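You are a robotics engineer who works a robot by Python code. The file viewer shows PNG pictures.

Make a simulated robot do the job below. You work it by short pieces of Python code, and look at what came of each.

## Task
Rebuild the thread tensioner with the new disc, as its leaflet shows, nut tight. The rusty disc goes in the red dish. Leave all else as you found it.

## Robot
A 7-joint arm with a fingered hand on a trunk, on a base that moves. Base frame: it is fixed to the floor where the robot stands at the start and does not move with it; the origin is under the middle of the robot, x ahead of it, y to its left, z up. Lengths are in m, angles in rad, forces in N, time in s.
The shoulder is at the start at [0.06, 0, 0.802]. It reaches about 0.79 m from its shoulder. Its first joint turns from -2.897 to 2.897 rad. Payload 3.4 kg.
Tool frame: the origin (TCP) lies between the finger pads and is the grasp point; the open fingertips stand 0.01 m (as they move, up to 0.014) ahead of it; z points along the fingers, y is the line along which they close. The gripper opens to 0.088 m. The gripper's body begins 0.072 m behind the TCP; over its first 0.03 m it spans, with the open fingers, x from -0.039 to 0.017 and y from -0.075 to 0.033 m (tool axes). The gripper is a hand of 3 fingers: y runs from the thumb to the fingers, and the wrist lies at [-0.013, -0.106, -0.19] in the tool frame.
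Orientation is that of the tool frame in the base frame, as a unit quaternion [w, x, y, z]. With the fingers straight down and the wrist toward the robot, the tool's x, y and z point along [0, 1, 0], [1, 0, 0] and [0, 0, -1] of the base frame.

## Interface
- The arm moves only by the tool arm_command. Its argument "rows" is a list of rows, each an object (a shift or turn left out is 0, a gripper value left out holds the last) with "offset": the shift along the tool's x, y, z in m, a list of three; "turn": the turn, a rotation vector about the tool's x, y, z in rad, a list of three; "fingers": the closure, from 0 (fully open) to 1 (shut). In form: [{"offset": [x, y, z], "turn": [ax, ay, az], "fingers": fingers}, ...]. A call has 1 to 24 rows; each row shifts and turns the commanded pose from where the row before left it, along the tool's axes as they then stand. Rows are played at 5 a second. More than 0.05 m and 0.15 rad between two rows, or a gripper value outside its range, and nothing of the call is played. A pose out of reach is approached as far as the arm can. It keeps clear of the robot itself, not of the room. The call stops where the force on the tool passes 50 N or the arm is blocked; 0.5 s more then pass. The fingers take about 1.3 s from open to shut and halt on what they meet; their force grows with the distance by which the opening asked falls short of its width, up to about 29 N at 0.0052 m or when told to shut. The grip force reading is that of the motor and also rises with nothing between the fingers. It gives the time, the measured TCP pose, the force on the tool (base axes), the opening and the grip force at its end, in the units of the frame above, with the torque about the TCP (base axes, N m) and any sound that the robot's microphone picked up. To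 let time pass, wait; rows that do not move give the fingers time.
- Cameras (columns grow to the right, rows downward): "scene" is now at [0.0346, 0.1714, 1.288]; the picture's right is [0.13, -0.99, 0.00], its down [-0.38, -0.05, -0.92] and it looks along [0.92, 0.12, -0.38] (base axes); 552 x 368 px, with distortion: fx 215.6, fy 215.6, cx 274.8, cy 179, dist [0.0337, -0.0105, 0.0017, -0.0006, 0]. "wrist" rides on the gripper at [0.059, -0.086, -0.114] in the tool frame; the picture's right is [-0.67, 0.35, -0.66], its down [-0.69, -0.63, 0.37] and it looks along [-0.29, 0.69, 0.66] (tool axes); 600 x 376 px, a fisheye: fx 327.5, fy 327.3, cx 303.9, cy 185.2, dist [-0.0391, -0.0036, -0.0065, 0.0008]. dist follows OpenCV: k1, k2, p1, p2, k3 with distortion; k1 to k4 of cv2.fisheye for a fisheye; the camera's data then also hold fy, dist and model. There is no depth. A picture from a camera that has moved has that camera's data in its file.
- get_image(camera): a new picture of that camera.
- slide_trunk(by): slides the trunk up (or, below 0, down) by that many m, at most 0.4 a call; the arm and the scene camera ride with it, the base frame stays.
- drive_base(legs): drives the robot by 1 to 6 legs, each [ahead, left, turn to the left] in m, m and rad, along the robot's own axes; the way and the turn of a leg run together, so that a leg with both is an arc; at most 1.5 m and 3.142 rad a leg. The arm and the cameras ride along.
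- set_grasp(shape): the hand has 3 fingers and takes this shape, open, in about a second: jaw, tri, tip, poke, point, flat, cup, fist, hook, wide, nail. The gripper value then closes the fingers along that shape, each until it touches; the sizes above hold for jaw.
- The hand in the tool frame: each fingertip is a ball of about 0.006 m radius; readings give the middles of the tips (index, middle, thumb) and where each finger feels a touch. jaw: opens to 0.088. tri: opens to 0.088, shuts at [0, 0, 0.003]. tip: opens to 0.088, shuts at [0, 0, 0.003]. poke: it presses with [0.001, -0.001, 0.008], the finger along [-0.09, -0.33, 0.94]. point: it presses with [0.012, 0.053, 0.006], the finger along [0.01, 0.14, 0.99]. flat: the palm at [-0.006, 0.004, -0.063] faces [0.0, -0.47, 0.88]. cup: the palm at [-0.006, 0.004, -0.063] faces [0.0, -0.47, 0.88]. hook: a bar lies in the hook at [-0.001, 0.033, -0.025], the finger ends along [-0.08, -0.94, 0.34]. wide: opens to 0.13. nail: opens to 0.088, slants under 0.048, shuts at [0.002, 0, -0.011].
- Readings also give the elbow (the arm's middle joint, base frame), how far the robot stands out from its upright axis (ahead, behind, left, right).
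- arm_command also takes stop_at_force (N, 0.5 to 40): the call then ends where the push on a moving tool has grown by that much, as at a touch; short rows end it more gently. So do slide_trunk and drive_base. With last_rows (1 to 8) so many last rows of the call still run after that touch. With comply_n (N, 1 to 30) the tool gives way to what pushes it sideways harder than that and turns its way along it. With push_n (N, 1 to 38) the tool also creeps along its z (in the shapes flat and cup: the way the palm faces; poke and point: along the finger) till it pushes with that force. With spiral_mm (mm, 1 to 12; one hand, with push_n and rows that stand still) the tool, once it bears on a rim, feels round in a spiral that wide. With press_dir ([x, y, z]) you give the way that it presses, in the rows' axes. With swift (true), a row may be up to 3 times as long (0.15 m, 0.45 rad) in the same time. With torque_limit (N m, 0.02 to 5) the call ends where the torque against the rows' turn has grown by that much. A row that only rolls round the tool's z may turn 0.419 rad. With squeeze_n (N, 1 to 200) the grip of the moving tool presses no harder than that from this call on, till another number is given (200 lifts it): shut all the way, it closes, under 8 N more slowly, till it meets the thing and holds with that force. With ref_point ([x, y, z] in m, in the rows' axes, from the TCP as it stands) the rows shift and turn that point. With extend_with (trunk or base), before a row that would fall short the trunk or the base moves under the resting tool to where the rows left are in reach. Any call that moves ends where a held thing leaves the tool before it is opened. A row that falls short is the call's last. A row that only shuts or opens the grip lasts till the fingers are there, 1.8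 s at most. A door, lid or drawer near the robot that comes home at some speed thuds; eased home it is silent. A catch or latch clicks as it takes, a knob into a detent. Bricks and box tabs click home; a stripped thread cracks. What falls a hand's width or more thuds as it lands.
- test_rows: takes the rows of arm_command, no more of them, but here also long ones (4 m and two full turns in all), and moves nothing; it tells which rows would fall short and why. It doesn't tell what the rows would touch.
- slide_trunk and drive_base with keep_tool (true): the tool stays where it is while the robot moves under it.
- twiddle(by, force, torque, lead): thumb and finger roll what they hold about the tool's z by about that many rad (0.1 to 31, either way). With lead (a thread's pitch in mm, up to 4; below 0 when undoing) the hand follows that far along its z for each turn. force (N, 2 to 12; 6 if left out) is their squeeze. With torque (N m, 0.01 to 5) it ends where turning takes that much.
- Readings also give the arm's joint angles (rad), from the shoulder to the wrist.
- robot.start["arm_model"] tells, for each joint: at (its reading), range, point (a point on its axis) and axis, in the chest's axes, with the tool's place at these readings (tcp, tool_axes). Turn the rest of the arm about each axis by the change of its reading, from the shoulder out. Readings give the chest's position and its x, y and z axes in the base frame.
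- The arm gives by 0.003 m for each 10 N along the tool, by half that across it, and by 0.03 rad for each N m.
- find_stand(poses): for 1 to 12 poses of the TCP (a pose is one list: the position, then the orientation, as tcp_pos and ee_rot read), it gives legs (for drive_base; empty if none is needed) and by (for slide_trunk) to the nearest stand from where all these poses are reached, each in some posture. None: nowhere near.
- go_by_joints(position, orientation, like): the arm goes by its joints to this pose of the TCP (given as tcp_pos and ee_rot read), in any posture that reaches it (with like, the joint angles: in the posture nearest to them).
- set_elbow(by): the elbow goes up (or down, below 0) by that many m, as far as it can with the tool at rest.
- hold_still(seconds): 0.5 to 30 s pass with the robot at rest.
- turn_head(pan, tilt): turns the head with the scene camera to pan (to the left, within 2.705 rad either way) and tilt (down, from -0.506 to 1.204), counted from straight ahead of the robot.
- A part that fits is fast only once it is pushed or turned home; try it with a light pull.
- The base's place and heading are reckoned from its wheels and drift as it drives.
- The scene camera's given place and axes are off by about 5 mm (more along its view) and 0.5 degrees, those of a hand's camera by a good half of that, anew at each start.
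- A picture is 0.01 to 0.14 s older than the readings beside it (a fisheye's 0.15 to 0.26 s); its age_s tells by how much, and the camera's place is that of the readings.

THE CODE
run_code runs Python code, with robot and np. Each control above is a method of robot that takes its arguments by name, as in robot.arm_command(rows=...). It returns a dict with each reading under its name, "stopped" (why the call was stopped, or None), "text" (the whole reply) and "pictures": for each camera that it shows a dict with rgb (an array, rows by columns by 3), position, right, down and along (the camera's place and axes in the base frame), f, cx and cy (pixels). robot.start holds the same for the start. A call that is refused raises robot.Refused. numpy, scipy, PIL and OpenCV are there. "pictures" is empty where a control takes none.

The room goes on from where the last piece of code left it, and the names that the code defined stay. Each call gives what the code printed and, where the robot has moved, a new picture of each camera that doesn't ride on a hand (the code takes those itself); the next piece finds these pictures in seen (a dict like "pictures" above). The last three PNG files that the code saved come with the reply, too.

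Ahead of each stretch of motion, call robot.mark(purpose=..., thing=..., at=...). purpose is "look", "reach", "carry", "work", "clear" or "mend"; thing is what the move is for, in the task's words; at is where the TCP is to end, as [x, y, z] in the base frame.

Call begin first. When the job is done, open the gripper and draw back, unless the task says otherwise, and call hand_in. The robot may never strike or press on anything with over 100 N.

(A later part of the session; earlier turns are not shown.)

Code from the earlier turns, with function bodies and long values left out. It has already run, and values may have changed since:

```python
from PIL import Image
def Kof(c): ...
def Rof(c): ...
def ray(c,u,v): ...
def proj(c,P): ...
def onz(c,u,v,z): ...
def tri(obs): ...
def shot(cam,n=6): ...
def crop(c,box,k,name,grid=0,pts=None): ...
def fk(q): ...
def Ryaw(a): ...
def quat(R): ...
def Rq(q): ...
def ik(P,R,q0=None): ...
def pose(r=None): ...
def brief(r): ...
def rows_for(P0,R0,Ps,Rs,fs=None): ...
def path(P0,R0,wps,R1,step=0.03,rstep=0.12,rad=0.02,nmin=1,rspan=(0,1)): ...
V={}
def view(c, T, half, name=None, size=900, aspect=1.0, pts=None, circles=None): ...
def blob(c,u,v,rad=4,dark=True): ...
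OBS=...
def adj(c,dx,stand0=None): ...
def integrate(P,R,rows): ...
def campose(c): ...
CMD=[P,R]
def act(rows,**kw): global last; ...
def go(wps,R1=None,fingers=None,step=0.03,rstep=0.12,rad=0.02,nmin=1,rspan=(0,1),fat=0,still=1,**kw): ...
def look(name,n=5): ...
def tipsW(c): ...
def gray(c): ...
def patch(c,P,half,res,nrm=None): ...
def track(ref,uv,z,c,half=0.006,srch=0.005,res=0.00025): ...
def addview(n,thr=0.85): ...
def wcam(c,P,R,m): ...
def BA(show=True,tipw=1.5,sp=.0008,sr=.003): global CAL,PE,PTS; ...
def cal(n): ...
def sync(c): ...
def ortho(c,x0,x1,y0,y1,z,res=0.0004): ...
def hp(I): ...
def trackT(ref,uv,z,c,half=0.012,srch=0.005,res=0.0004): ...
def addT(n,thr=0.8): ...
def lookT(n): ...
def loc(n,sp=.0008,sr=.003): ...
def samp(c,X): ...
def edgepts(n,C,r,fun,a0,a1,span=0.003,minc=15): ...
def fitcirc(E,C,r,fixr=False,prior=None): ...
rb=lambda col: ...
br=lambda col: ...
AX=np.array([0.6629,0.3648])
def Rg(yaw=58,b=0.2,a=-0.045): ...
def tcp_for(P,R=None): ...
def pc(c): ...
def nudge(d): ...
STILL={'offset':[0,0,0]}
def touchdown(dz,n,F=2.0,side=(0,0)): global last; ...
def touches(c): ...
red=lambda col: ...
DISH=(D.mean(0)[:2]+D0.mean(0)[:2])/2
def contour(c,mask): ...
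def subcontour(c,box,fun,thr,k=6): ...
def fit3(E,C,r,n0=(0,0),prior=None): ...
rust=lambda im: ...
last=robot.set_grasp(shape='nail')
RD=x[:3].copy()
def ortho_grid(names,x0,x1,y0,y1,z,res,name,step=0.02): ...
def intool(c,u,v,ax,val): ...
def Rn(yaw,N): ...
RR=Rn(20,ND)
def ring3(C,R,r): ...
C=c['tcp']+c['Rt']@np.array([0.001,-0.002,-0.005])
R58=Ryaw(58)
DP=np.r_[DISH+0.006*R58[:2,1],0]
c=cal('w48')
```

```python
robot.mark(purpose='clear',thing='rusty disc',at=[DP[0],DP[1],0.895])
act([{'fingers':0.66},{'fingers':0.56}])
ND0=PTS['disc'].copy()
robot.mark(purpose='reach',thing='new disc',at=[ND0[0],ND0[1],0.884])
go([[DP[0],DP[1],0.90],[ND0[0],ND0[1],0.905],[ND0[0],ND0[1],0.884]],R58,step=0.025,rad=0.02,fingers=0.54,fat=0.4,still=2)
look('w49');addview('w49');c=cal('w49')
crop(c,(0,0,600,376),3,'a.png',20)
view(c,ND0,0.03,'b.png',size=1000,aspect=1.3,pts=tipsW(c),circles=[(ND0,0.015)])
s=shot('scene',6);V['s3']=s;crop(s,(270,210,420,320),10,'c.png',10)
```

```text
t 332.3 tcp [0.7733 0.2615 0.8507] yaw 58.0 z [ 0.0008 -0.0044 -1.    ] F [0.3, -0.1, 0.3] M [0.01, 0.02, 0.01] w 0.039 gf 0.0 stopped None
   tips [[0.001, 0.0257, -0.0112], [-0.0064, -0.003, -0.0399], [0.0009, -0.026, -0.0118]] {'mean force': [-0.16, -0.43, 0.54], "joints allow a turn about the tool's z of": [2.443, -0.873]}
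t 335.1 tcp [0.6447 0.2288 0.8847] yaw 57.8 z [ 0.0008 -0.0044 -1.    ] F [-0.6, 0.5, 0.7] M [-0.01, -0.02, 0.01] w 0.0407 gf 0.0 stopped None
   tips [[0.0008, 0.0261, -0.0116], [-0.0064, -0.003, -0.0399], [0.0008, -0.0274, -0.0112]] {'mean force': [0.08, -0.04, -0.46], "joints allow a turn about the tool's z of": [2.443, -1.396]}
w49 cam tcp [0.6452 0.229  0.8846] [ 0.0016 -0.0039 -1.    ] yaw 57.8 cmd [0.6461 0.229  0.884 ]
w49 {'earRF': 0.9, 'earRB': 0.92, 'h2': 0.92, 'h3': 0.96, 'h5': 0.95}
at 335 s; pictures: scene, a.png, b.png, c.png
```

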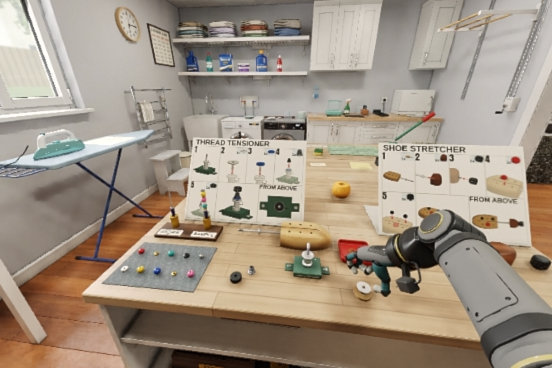

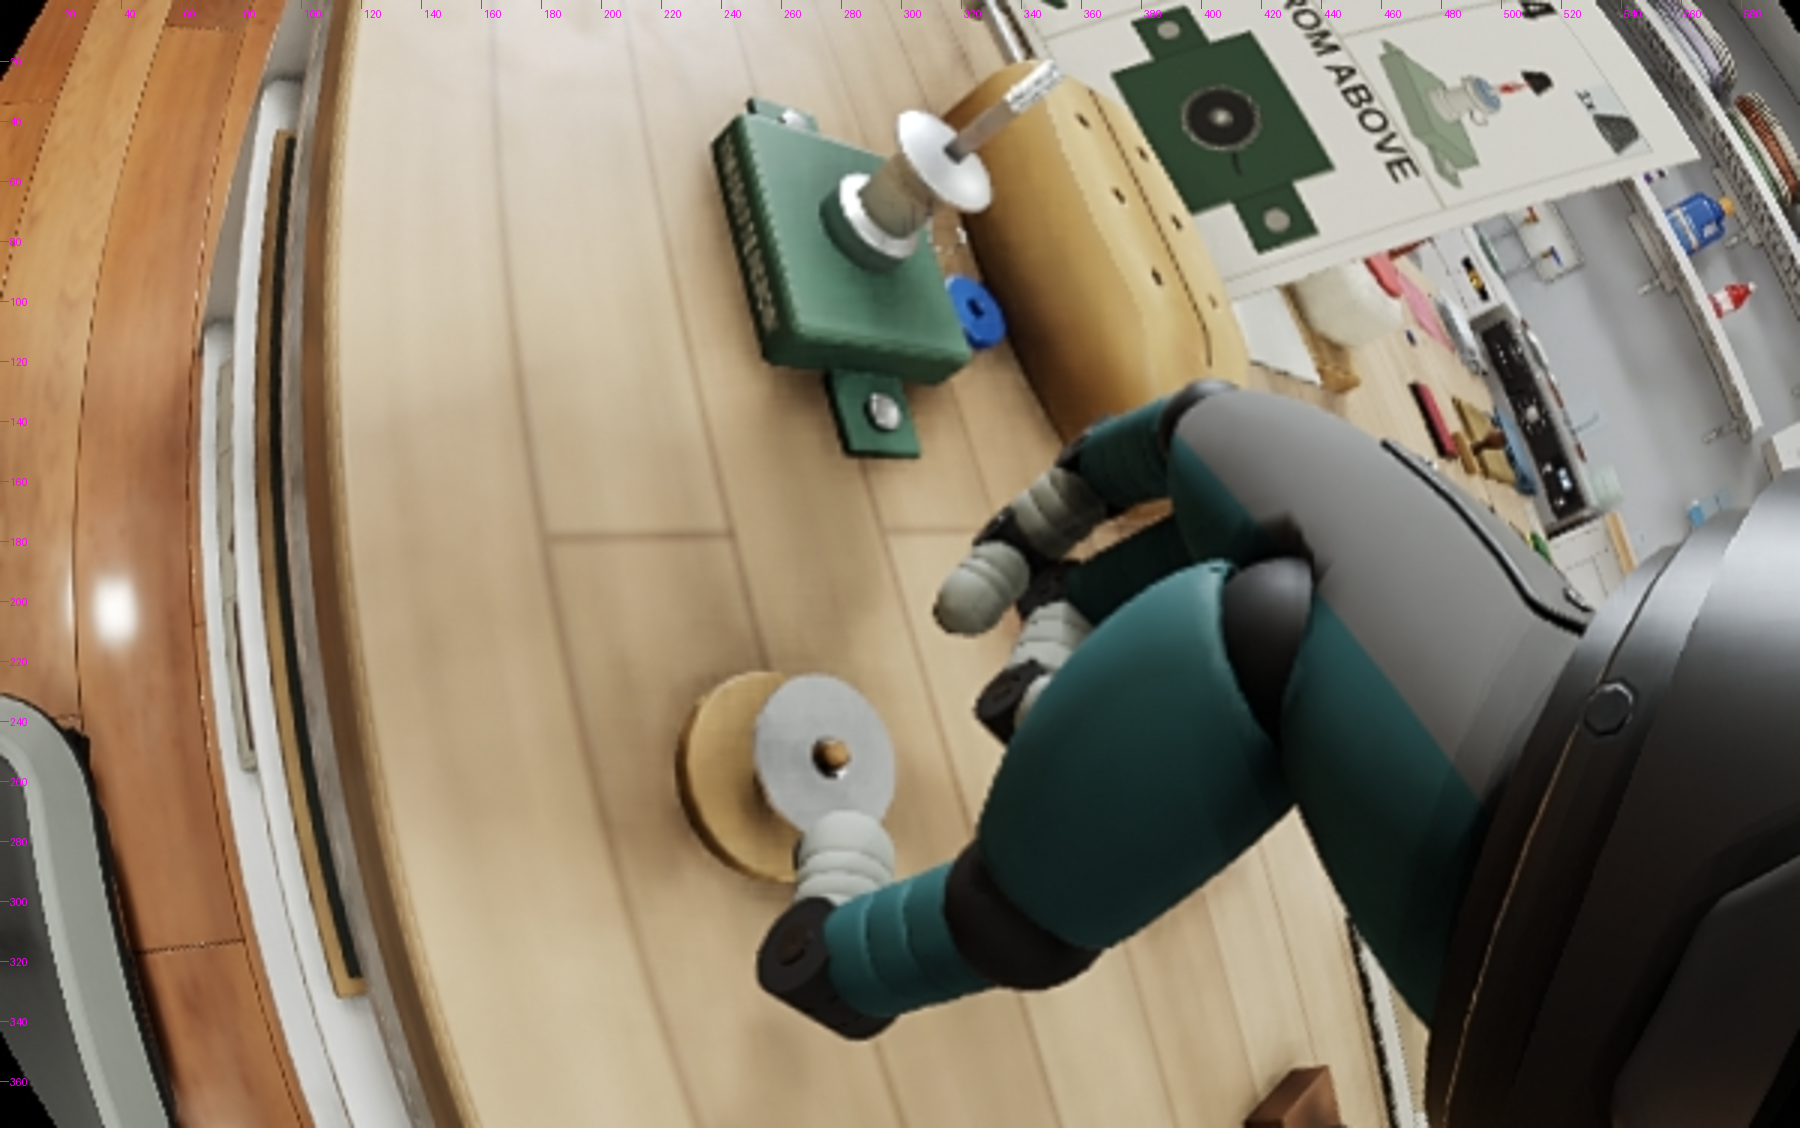

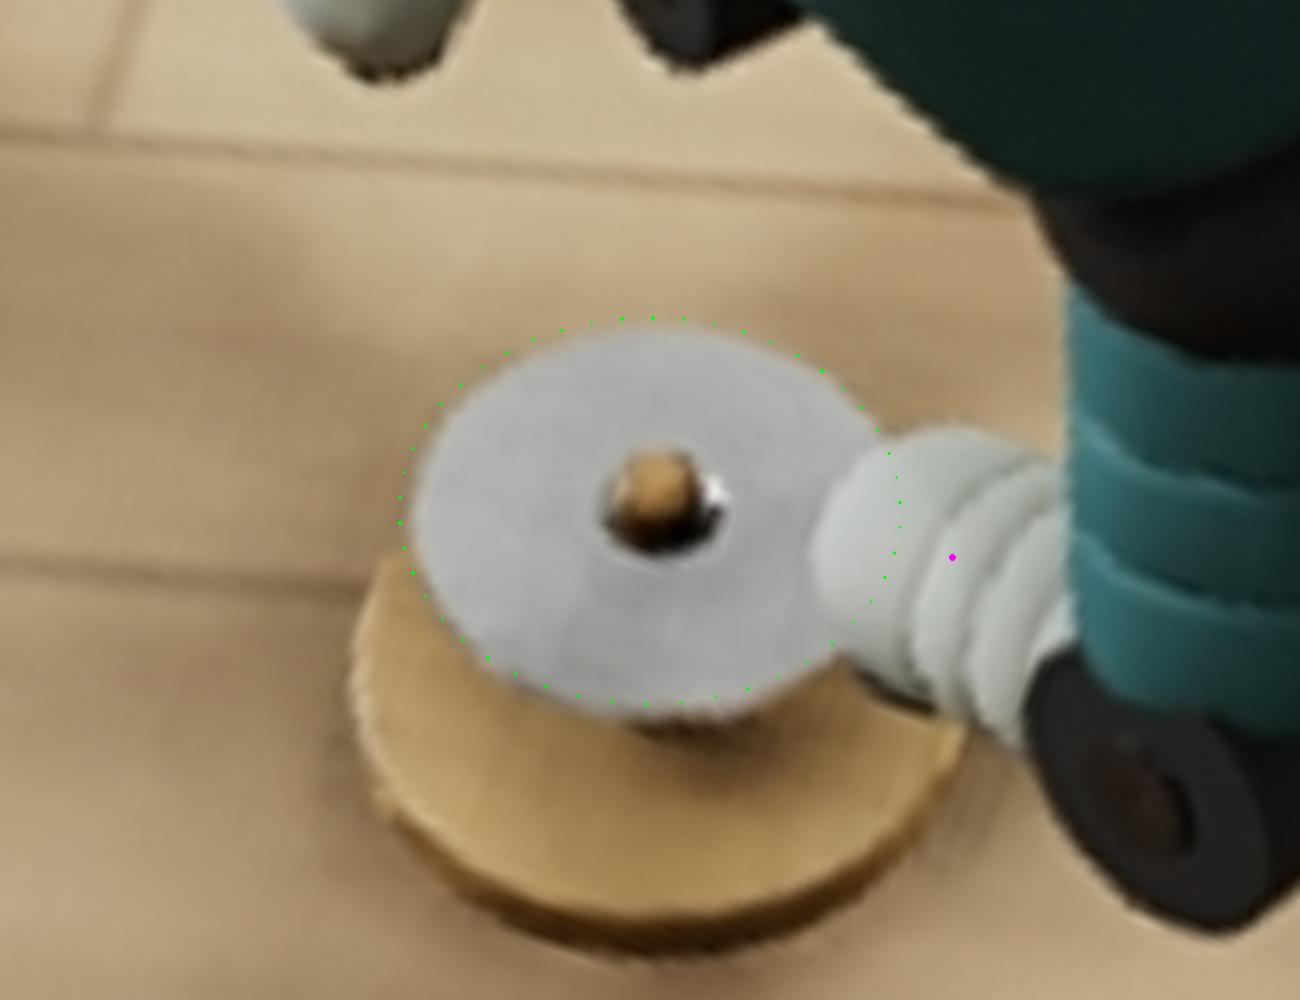

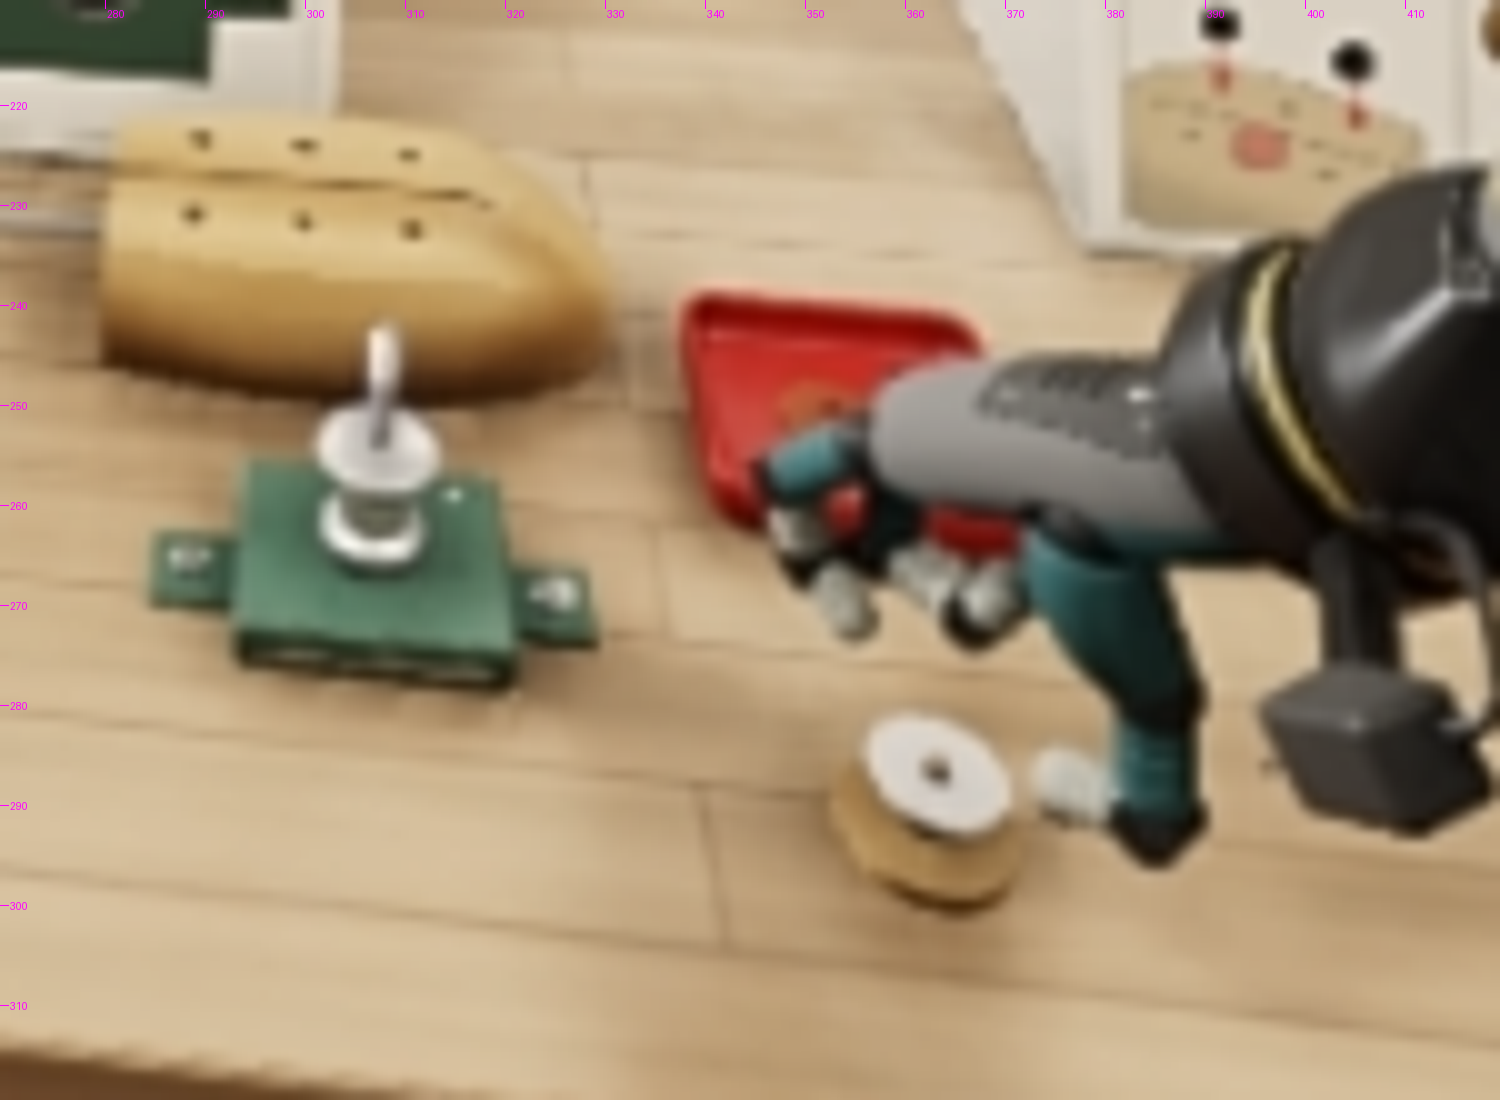

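```python
import inspect
addT('w49');loc('w49');c=cal('w49');print(c['tcp'],c['Rt'][:,2],[k for k in OBS if 'w49' in OBS[k]])
print(ND0, list(OBS['disc'].keys()))
view(c,ND0,0.03,'a.png',800,1.3,pts=[ND0],circles=[(ND0,0.015)])
Image.fromarray(c['rgb']).resize((1200,752),Image.BICUBIC).save('b.png')
print({k:v for k,v in last.items() if k not in('pictures','text')})
cc=shot('wrist',1)
```

```text
w49 {}
[0.6453 0.2289 0.8848] [ 0.0009 -0.0031 -1.    ] ['earRF', 'earRB', 'h2', 'h3', 'h5']
[0.6461 0.229  0.8712] ['s0', 'w0', 's1', 'w1']
{'stopped': None, 'clock': 335.1, 'tcp_pos': [0.6447, 0.2288, 0.8847], 'ee_rot': [0.001, 0.277, 0.961, -0.002], 'force': [-0.6, 0.5, 0.7], 'mean force': [0.08, -0.04, -0.46], 'moment': [-0.01, -0.02, 0.01], 'gripper_width': 0.0407, 'grip_force': 0.0, 'shape': 'nail', 'fingertips': [[0.0008, 0.0261, -0.0116], [-0.0064, -0.003, -0.0399], [0.0008, -0.0274, -0.0112]], 'joint angles': [0.208, -0.19, 0.007, 1.838, 0.553, 1.129, -1.061], 'elbow': [0.2902, 0.1024, 1.064], "joints allow a turn about the tool's z of": [2.443, -1.396], 'trunk travel left (down, up)': [-0.275, 0.315], 'robot x, y, heading': [0.2497, 0.0837, 0.296], 'stands out': [0.469, 0.255, 0.279, 0.255], 'chest position': [0.2466, 0.0873, 0.8017], 'chest axes': [[0.9564, 0.2922, 0.0006], [-0.2922, 0.9564, -0.0005], [-0.0007, 0.0003, 1.0]], 'head pan, tilt': [0.129, 0.393]}
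at 335 s; pictures: a.png, b.png
```

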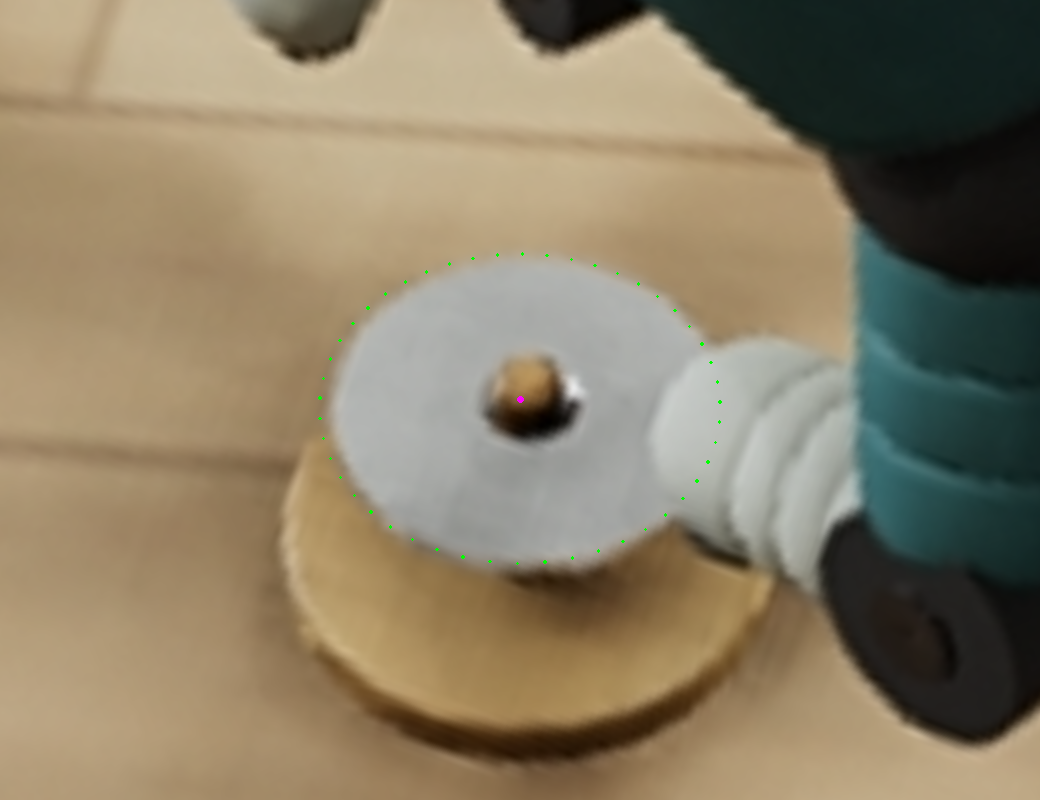

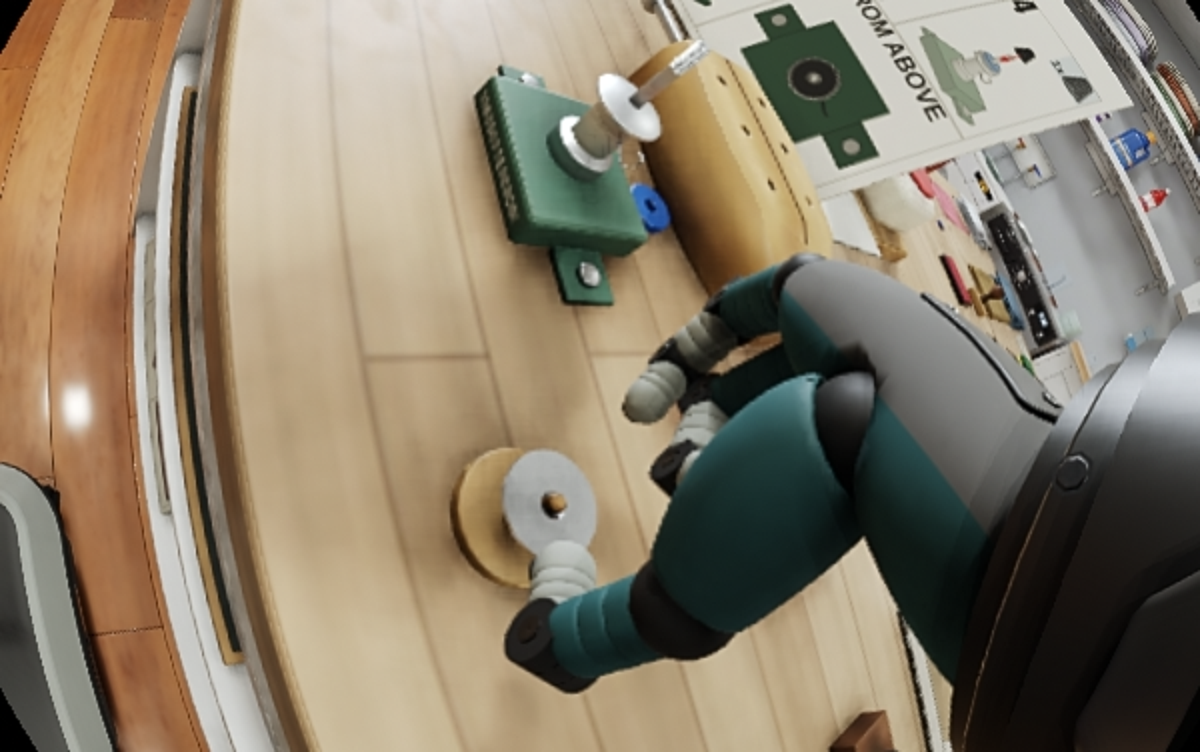

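```python
fun=lambda col: col[...,0]-col[...,2]
E49=edgepts('w49',ND0,0.015,fun,-170,60,minc=8)
E0=edgepts('w0',ND0,0.015,fun,-180,174,minc=8);E1=edgepts('w1',ND0,0.015,fun,-180,174,minc=8)
E49=edgepts('w49',ND0,0.015,fun,-180,174,minc=8)
print(len(E49),len(E0),len(E1))
for n in('w0','w1','w49'): print(n,cal(n)['position'])
print(fitcirc(E49,ND0,0.015,fixr=True))
print(fitcirc(E49+E0+E1,ND0,0.015))
print(fitcirc(E49+E1,ND0,0.015))
ims=[view(cal(n),ND0,0.025,None,500,1.0,pts=[onz(cal(n),*uv,ND0[2]) for m,uv in E if m==n]) for n,E in(('w0',E0),('w1',E1),('w49',E49))]
Image.fromarray(np.hstack([np.array(i) for i in ims])).save('a.png')
cc=shot('wrist',1)
```

```text
50 58 36
w0 [0.3296 0.1967 1.1869]
w1 [0.507  0.3743 1.1861]
w49 [0.5471 0.1866 1.0015]
(array([0.6467, 0.2285, 0.8703, 0.015 ]), np.float64(0.00023033960647203219))
(array([0.6471, 0.2286, 0.8698, 0.0152]), np.float64(0.00044256498614074843))
(array([0.647 , 0.2286, 0.8699, 0.0151]), np.float64(0.0002873588252780335))
at 335 s; pictures: a.png
```

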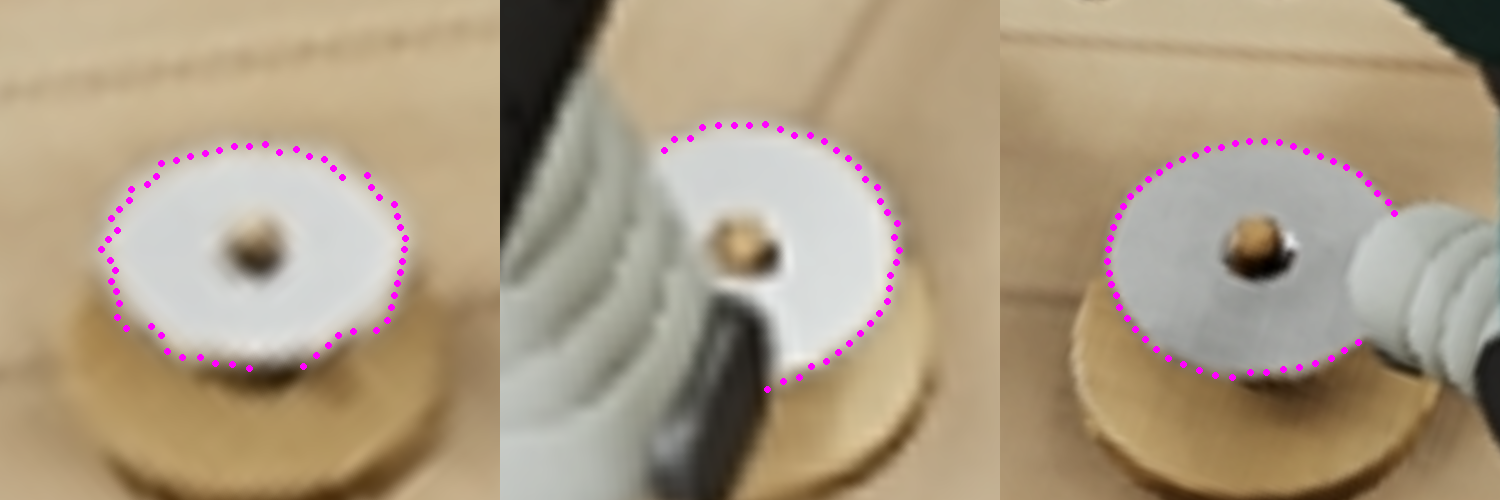

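```python
ND=np.array([0.6469,0.2286,0.8700])
T=ND-R58@np.array([0.0003,-0.001,-0.0052]);print(T)
robot.mark(purpose='reach',thing='new disc',at=[float(x) for x in T])
go(T+np.array([0.0005,0,-0.0004]),R58,step=0.006,still=2)
c=lookT('w50')
print('disc in tool',c['Rt'].T@(ND-c['tcp']),last['fingertips'],last.get('touch'))
E=edgepts('w50',ND,0.015,fun,-180,174,minc=8);print(fitcirc(E,ND,0.0151,fixr=True))
view(c,ND,0.03,'a.png',800,1.3,pts=[ND,*tipsW(c)],circles=[(ND,0.0151)])
```

```text
[0.6477 0.2293 0.8648]
t 336.5 tcp [0.6475 0.2295 0.8661] yaw 57.8 z [ 0.0033 -0.003  -1.    ] F [-0.4, -1.1, 0.5] M [0.01, -0.02, -0.01] w 0.0407 gf 0.1 stopped None
   tips [[0.0008, 0.0261, -0.0116], [-0.0064, -0.003, -0.0399], [0.0008, -0.0274, -0.0112]] {'mean force': [0.51, -0.05, -0.16], "joints allow a turn about the tool's z of": [1.92, -1.571]}
w50 cam tcp [0.647  0.2298 0.8669] [ 0.0003 -0.0037 -1.    ] yaw 57.9 cmd [0.6482 0.2293 0.8644]
w50 {'earRB': 0.89, 'h2': 0.9, 'h3': 0.94, 'h5': 0.91}
w50 {}
  true [0.6476 0.2295 0.8662] [ 0.0005 -0.0035 -1.    ]
disc in tool [ 0.0001 -0.0011 -0.0038] [[0.0008, 0.0261, -0.0116], [-0.0064, -0.003, -0.0399], [0.0008, -0.0274, -0.0112]] None
(array([0.6477, 0.2293, 0.8687, 0.0151]), np.float64(0.0002266001173355612))
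at 337 s; pictures: scene, a.png
```

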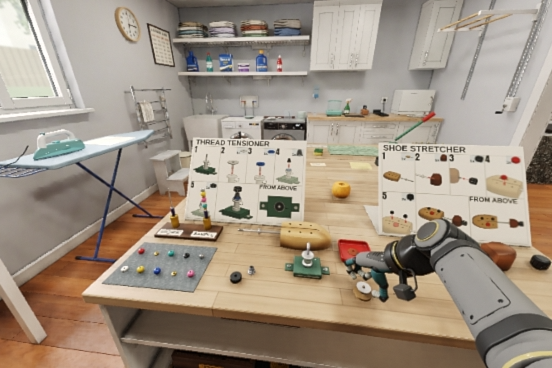

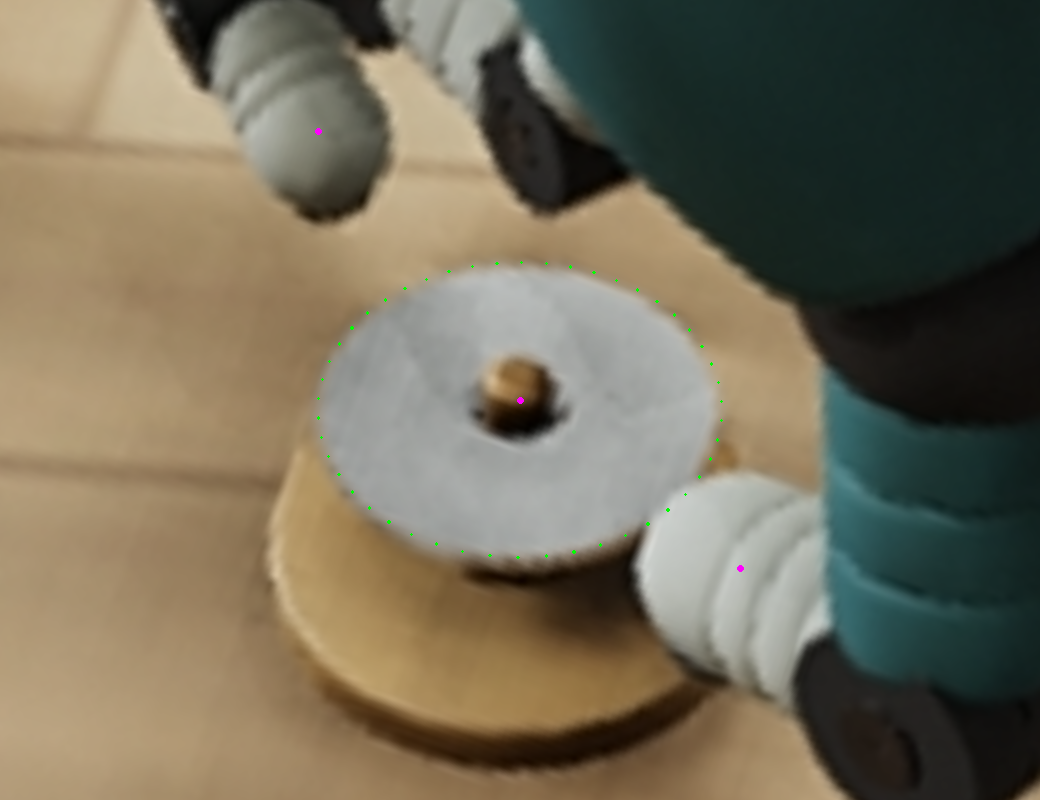

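```python
ND=np.array([0.6469,0.2286,0.8697])
act([nudge([0,0,-0.0016]),STILL,STILL])
c=lookT('w51')
dt=c['Rt'].T@(ND-c['tcp']);print('disc in tool',dt)
view(c,ND,0.03,'a.png',800,1.3,pts=[ND,*tipsW(c)],circles=[(ND,0.0151)])
if -0.0060<dt[2]<-0.0046 and abs(dt[0])<0.0012:
    act([{'offset':[0,0,0],'fingers':1.0},STILL,STILL],squeeze_n=5)
    print(last['text'])
    c=lookT('w52');view(c,ND,0.03,'b.png',800,1.3,pts=[ND,*tipsW(c)],circles=[(ND,0.0151)])
```

```text
t 337.2 tcp [0.6491 0.2289 0.863 ] yaw 57.6 z [ 0.0027 -0.005  -1.    ] F [0.3, 0.0, -0.8] M [0.0, 0.0, 0.01] w 0.0407 gf 0.1 stopped None
   tips [[0.0008, 0.0261, -0.0116], [-0.0064, -0.003, -0.0399], [0.0008, -0.0274, -0.0112]] {'mean force': [-0.25, -0.35, -0.06], "joints allow a turn about the tool's z of": [1.92, -1.571]}
w51 cam tcp [0.6484 0.2292 0.8642] [-0.0005 -0.0023 -1.    ] yaw 57.8 cmd [0.6482 0.2293 0.8628]
w51 {'earRF': 0.86, 'earRB': 0.89, 'h2': 0.9, 'h3': 0.93, 'h5': 0.92}
w51 {}
  true [0.6486 0.2297 0.8638] [ 0.0007 -0.0029 -1.    ]
disc in tool [ 0.0009 -0.0019 -0.0059]
t 339.1 tcp [0.6487 0.2289 0.8634] yaw 57.6 z [ 0.0027 -0.005  -1.    ] F [0.6, -0.6, 0.8] M [-0.01, 0.01, -0.01] w 0.0227 gf 5.0 stopped None
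   tips [[0.0024, 0.0171, -0.0097], [-0.0071, -0.0032, -0.0453], [0.0007, -0.0198, -0.0104]] {'mean force': [0.27, -0.37, 0.77], 'touch': [[-0.0007, 0.013, -0.0056], None, [-0.0022, -0.0156, -0.0054]], "joints allow a turn about the tool's z of": [1.92, -1.571]}
clock: 339.1
tcp_pos: [0.6487, 0.2289, 0.8634]
ee_rot: [0.002, 0.279, 0.96, -0.002]
force: [0.6, -0.6, 0.8]
mean force: [0.27, -0.37, 0.77]
moment: [-0.01, 0.01, -0.01]
gripper_width: 0.0227
grip_force: 5.0
shape: nail
fingertips: [[0.0024, 0.0171, -0.0097], [-0.0071, -0.0032, -0.0453], [0.0007, -0.0198, -0.0104]]
touch: [[-0.0007, 0.013, -0.0056], -, [-0.0022, -0.0156, -0.0054]]
joint angles: [0.202, -0.178, 0.003, 1.89, 0.569, 1.073, -1.101]
elbow: [0.2945, 0.1019, 1.0654]
joints allow a turn about the tool's z of: [1.92, -1.571]
trunk travel left (down, up): [-0.275, 0.315]
robot x, y, heading: [0.2497, 0.0837, 0.296]
stands out: [0.467, 0.255, 0.279, 0.255]
chest position: [0.2466, 0.0873, 0.8017]
chest axes: [[0.9564, 0.2922, 0.0005], [-0.2922, 0.9564, -0.0004], [-0.0006, 0.0003, 1.0]]
head pan, tilt: [0.129, 0.393]
w52 cam tcp [0.648  0.2293 0.8644] [-0.0007 -0.0025 -1.    ] yaw 57.8 cmd [0.6482 0.2293 0.8628]
w52 {'earRF': 0.9, 'earRB': 0.89, 'h2': 0.9, 'h3': 0.94, 'h5': 0.91}
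w52 {}
  true [0.6486 0.2294 0.864 ] [ 0.0006 -0.0037 -1.    ]
at 339 s; pictures: scene, a.png, b.png
```

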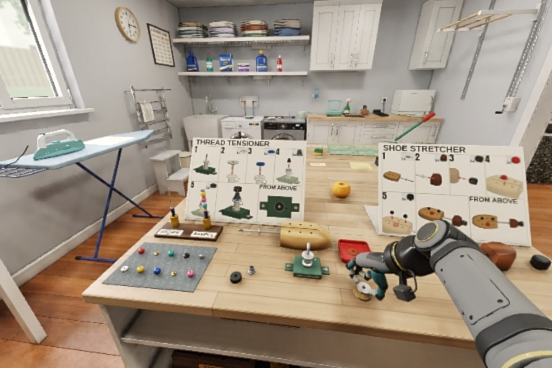

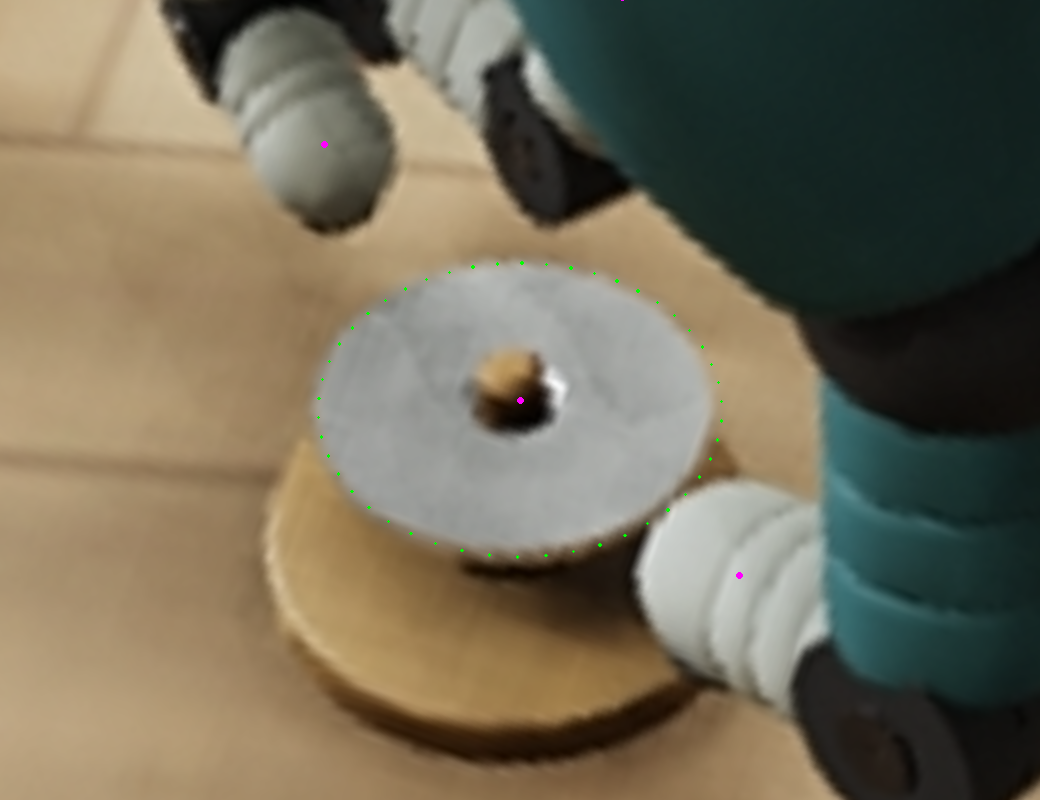

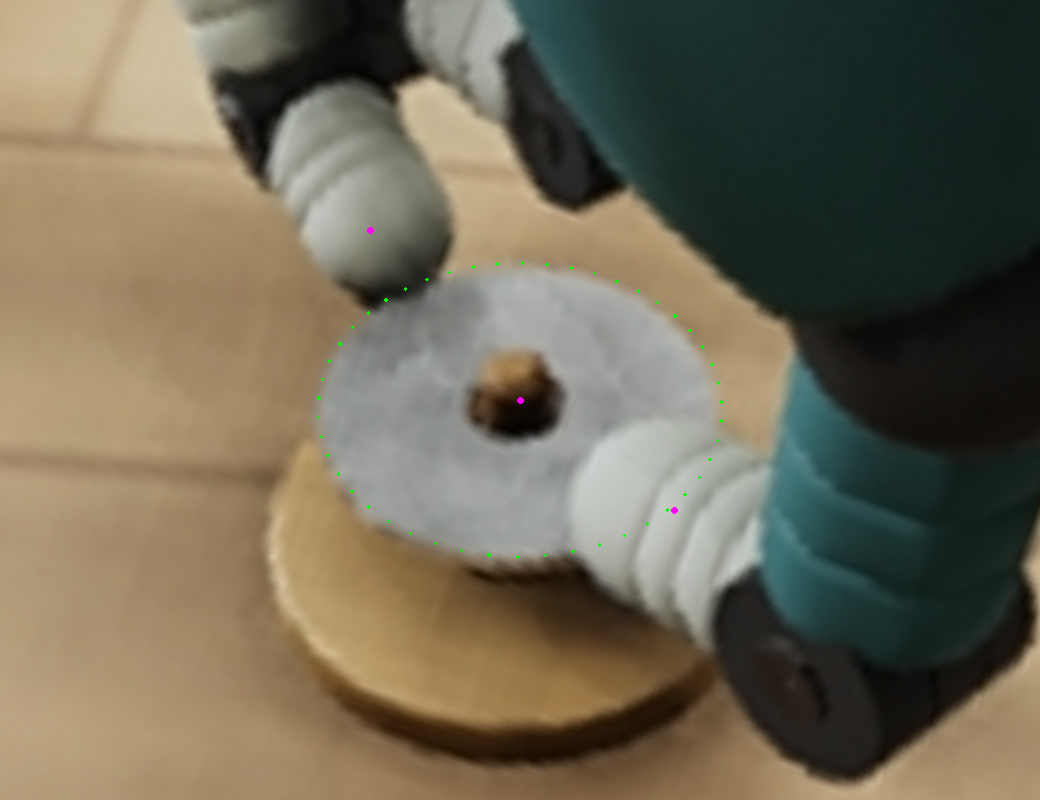

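```python
robot.mark(purpose='carry',thing='new disc',at=[0.6635,0.3660,0.9235])
act([nudge([0,0,d]) for d in (0.002,0.003,0.005,0.008,0.008)]+[STILL])
c=lookT('w53')
Cd=c['tcp']+c['Rt']@np.array([0.0005,-0.0015,-0.0052])
view(c,Cd,0.03,'a.png',800,1.3,pts=[Cd,*tipsW(c)],circles=[(Cd,0.0151)])
```

```text
t 340.7 tcp [0.6481 0.2279 0.8895] yaw 57.8 z [ 0.0033 -0.003  -1.    ] F [0.0, -0.1, -0.2] M [0.01, -0.01, -0.01] w 0.0223 gf 5.0 stopped None
   tips [[0.0024, 0.0171, -0.0097], [-0.0068, -0.0016, -0.0484], [0.0007, -0.0198, -0.0104]] {'touch': [[-0.0005, 0.0135, -0.0054], None, [-0.0025, -0.0147, -0.0041]], "joints allow a turn about the tool's z of": [2.443, -1.396]}
w53 cam tcp [0.647  0.2286 0.8912] [ 0.001  -0.0038 -1.    ] yaw 57.8 cmd [0.6482 0.2293 0.8888]
w53 {'earRF': 0.89, 'earRB': 0.89, 'earLB': 0.86, 'h2': 0.92, 'h3': 0.95, 'h5': 0.94}
w53 {}
  true [0.6467 0.2288 0.8893] [ 0.0005 -0.006  -1.    ]
at 341 s; pictures: scene, a.png
```

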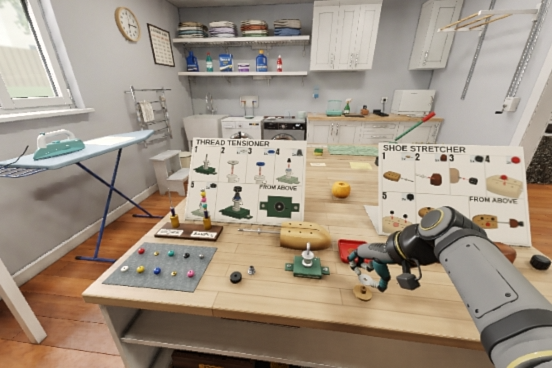

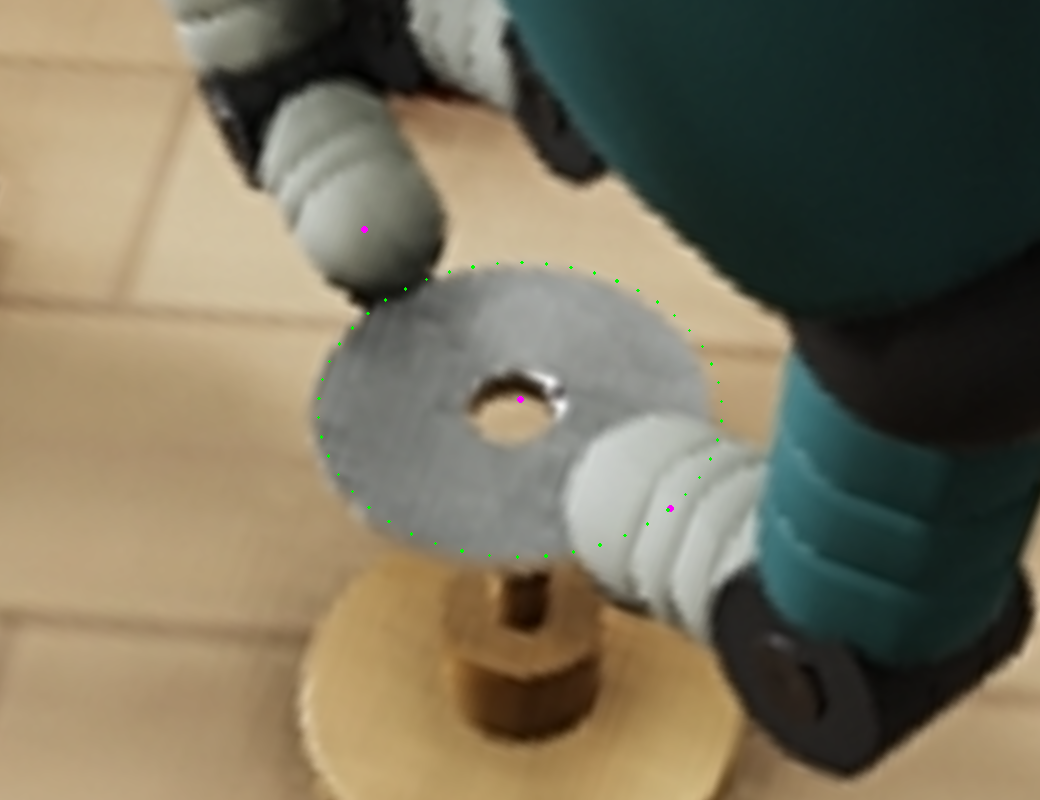

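```python
def discfit(n,C0,r=0.0151,a0=-180,a1=174,minc=8,f=None):
    c=cal(n);E=edgepts(n,C0,r,f or fun,a0,a1,minc=minc)
    x,s=fit3([(c,uv,1) for _,uv in E],C0,r,prior=[.002,.002,.001,.3,.3]);return x,s,E
x,s,E=discfit('w53',Cd);c=cal('w53');print(x,s,len(E),'tool',c['Rt'].T@(x[:3]-c['tcp']),c['Rt'].T@np.r_[x[3:],1])
DT=c['Rt'].T@(x[:3]-c['tcp'])
T=np.array([AX[0],AX[1],0.9460])-R58@DT;print(T)
go([[0.650,0.240,0.935],[T[0]-0.002,T[1]-0.03,0.949],T],R58,step=0.016,rad=0.03,still=2)
c=lookT('w54')
Cd=c['tcp']+c['Rt']@DT
view(c,Cd-[0,0,0.008],0.03,'a.png',800,1.3,pts=[Cd,[*AX[:2],0.9345]],circles=[(Cd,0.0151)])
```

```text
[ 0.6455  0.2286  0.8935 -0.0207  0.0177] 0.000135334528372752 46 tool [ 0.0009 -0.0007 -0.0042] [ 0.0233 -0.0008 -1.0001]
[0.664  0.365  0.9418]
t 344.0 tcp [0.6626 0.3665 0.9424] yaw 57.7 z [ 0.0003 -0.0063 -1.    ] F [0.7, -0.7, -0.1] M [0.0, -0.04, -0.03] w 0.0222 gf 4.8 stopped None
   tips [[0.0024, 0.0171, -0.0097], [-0.0068, -0.0016, -0.0484], [0.0007, -0.0198, -0.0104]] {'mean force': [-0.11, -0.15, 0.2], 'touch': [[-0.0016, 0.0135, -0.0054], None, [-0.0023, -0.0153, -0.0047]], "joints allow a turn about the tool's z of": [1.92, -1.047]}
w54 cam tcp [0.664  0.3671 0.9443] [ 0.0006 -0.0049 -1.    ] yaw 57.9 cmd [0.664  0.365  0.9418]
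w54 {'scrL': 0.97, 'earRF': 0.98, 'earRB': 0.98, 'earLB': 0.99, 'h1': 0.96, 'mat': 0.99}
w54 {'j0': 0.96, 'j1': 0.96, 'j2': 0.95, 'j4': 0.98}
  true [0.6634 0.3655 0.9434] [ 0.0007 -0.0058 -1.    ]
at 344 s; pictures: scene, a.png
```

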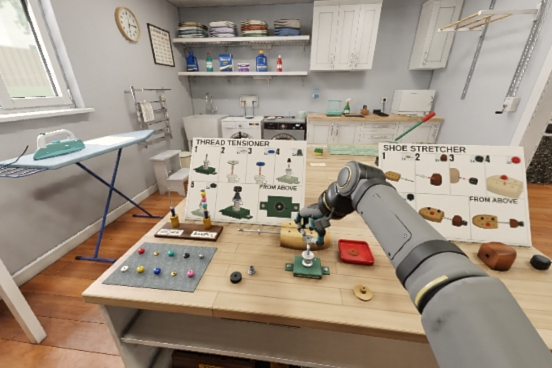

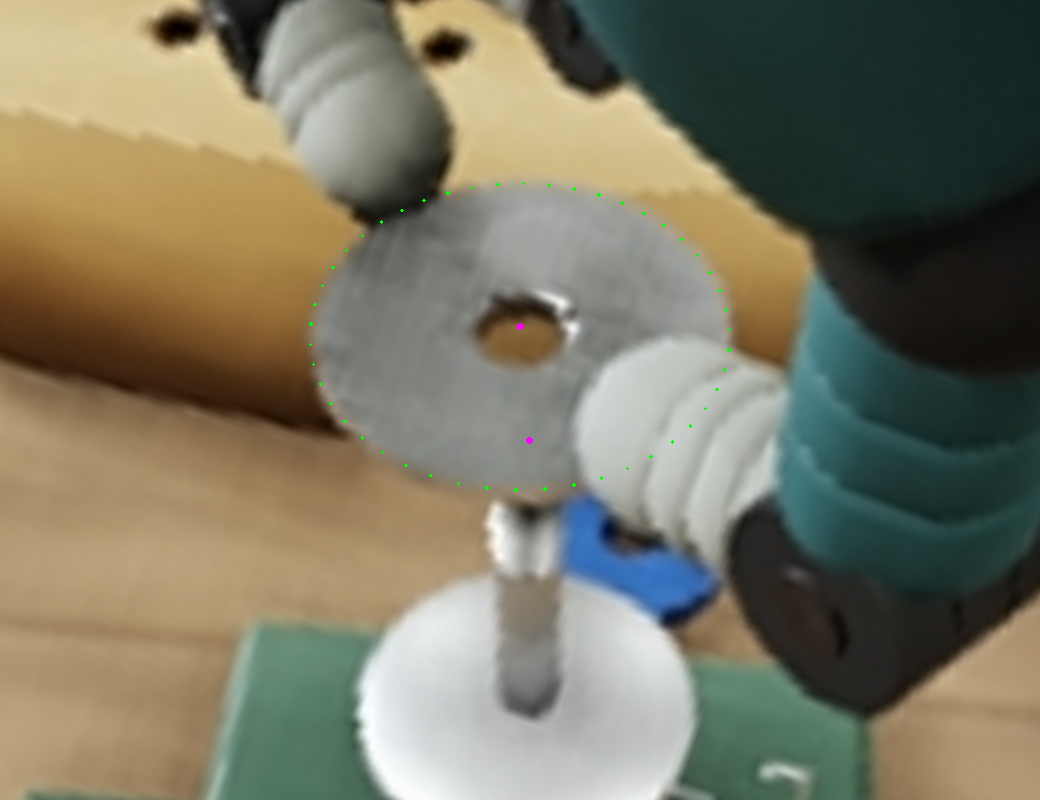

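```python
d=np.array([AX[0],AX[1],0.9392])-Cd;print(Cd,d)
act([nudge([d[0]/2,d[1]/2,d[2]*0.4]),nudge([d[0]/2,d[1]/2,d[2]*0.35]),nudge([0,0,d[2]*0.25]),STILL,STILL])
c=lookT('w55')
Cd=c['tcp']+c['Rt']@DT;print(Cd)
view(c,Cd-[0,0,0.006],0.022,'a.png',800,1.3,pts=[Cd,[*AX[:2],0.9345]],circles=[(Cd,0.0151),([*AX[:2],0.9345],0.003)])
```

```text
[0.6622 0.3653 0.9476] [ 0.0007 -0.0005 -0.0084]
t 345.3 tcp [0.6645 0.3655 0.9351] yaw 58.0 z [ 0.0014 -0.0025 -1.    ] F [-0.3, 0.0, -0.6] M [-0.03, -0.01, 0.0] w 0.0222 gf 4.5 stopped None
   tips [[0.0024, 0.0171, -0.0097], [-0.0068, -0.0016, -0.0484], [0.0007, -0.0198, -0.0104]] {'mean force': [-0.27, -0.02, -0.23], 'touch': [[-0.0021, 0.0129, -0.0053], None, [-0.0024, -0.0148, -0.0057]], "joints allow a turn about the tool's z of": [1.92, -1.222]}
w55 cam tcp [0.6649 0.3661 0.9358] [ 0.0019 -0.005  -1.    ] yaw 57.9 cmd [0.6647 0.3644 0.9333]
w55 {'scrL': 0.97, 'earRF': 0.99, 'earRB': 0.99, 'earLB': 0.99, 'h1': 0.87}
w55 {'j0': 0.96, 'j1': 0.94, 'j2': 0.96, 'j4': 0.98}
  true [0.6649 0.3657 0.9354] [ 0.002  -0.0034 -1.    ]
[0.6638 0.3655 0.9397]
at 345 s; pictures: scene, a.png
```

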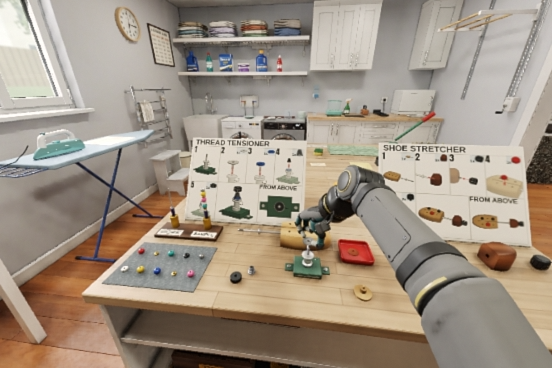

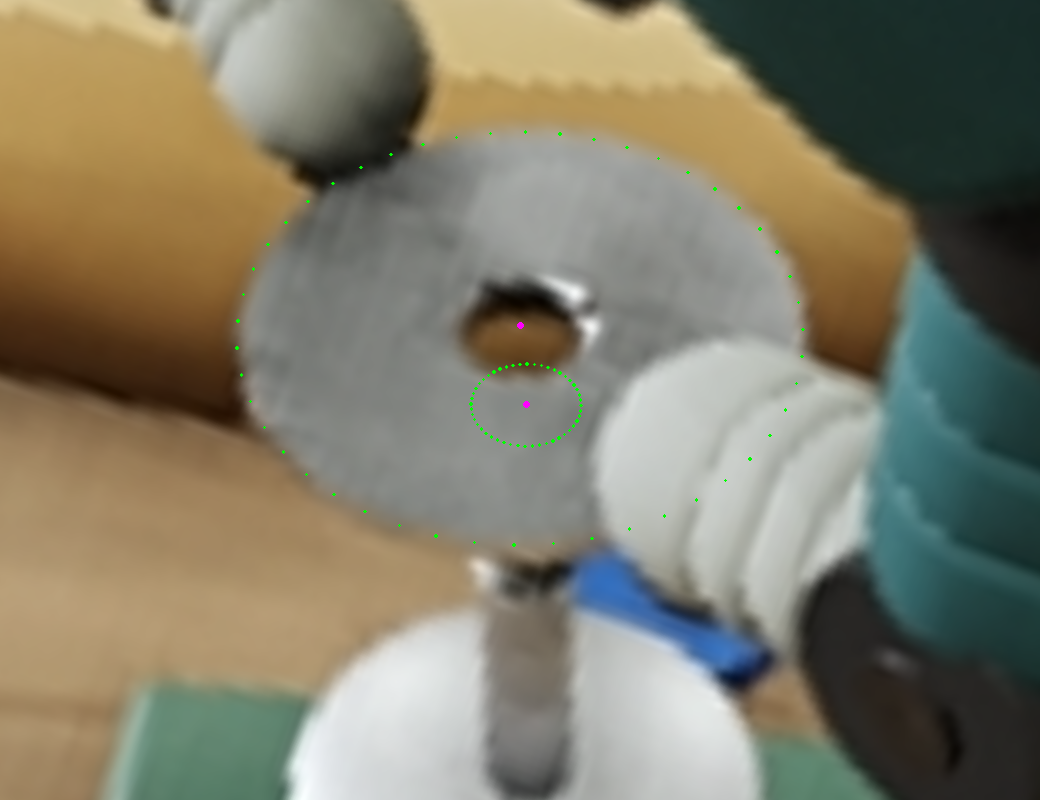

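```python
r=touchdown(0.0012,4,F=2.5,side=(-0.0007,-0.0005))
c=lookT('w56')
Cd=c['tcp']+c['Rt']@DT;print(Cd)
view(c,Cd-[0,0,0.006],0.022,'a.png',800,1.3,pts=[Cd,[*AX[:2],0.9345]],circles=[(Cd,0.0151),([*AX[:2],0.9345],0.003)])
```

```text
t 346.3 tcp [0.6637 0.3648 0.9305] yaw 57.8 z [ 0.0014 -0.0025 -1.    ] F [0.6, 0.3, -0.4] M [-0.01, 0.02, 0.01] w 0.0224 gf 5.1 stopped None
   tips [[0.0024, 0.0171, -0.0097], [-0.0068, -0.0016, -0.0484], [0.0007, -0.0198, -0.0104]] {'touch': [[-0.0016, 0.0132, -0.005], None, [-0.0019, -0.0144, -0.005]], "joints allow a turn about the tool's z of": [2.094, -1.222]}
w56 cam tcp [0.6629 0.3649 0.931 ] [ 0.0004 -0.0048 -1.    ] yaw 57.9 cmd [0.664  0.3639 0.9285]
w56 {'scrL': 0.98, 'earRF': 0.99, 'earRB': 0.98, 'earLB': 0.99}
w56 {'j0': 0.96, 'j1': 0.94, 'j2': 0.94, 'j4': 0.98}
  true [0.6635 0.3652 0.932 ] [ 0.0016 -0.0025 -1.    ]
[0.6624 0.3651 0.9363]
at 346 s; pictures: scene, a.png
```

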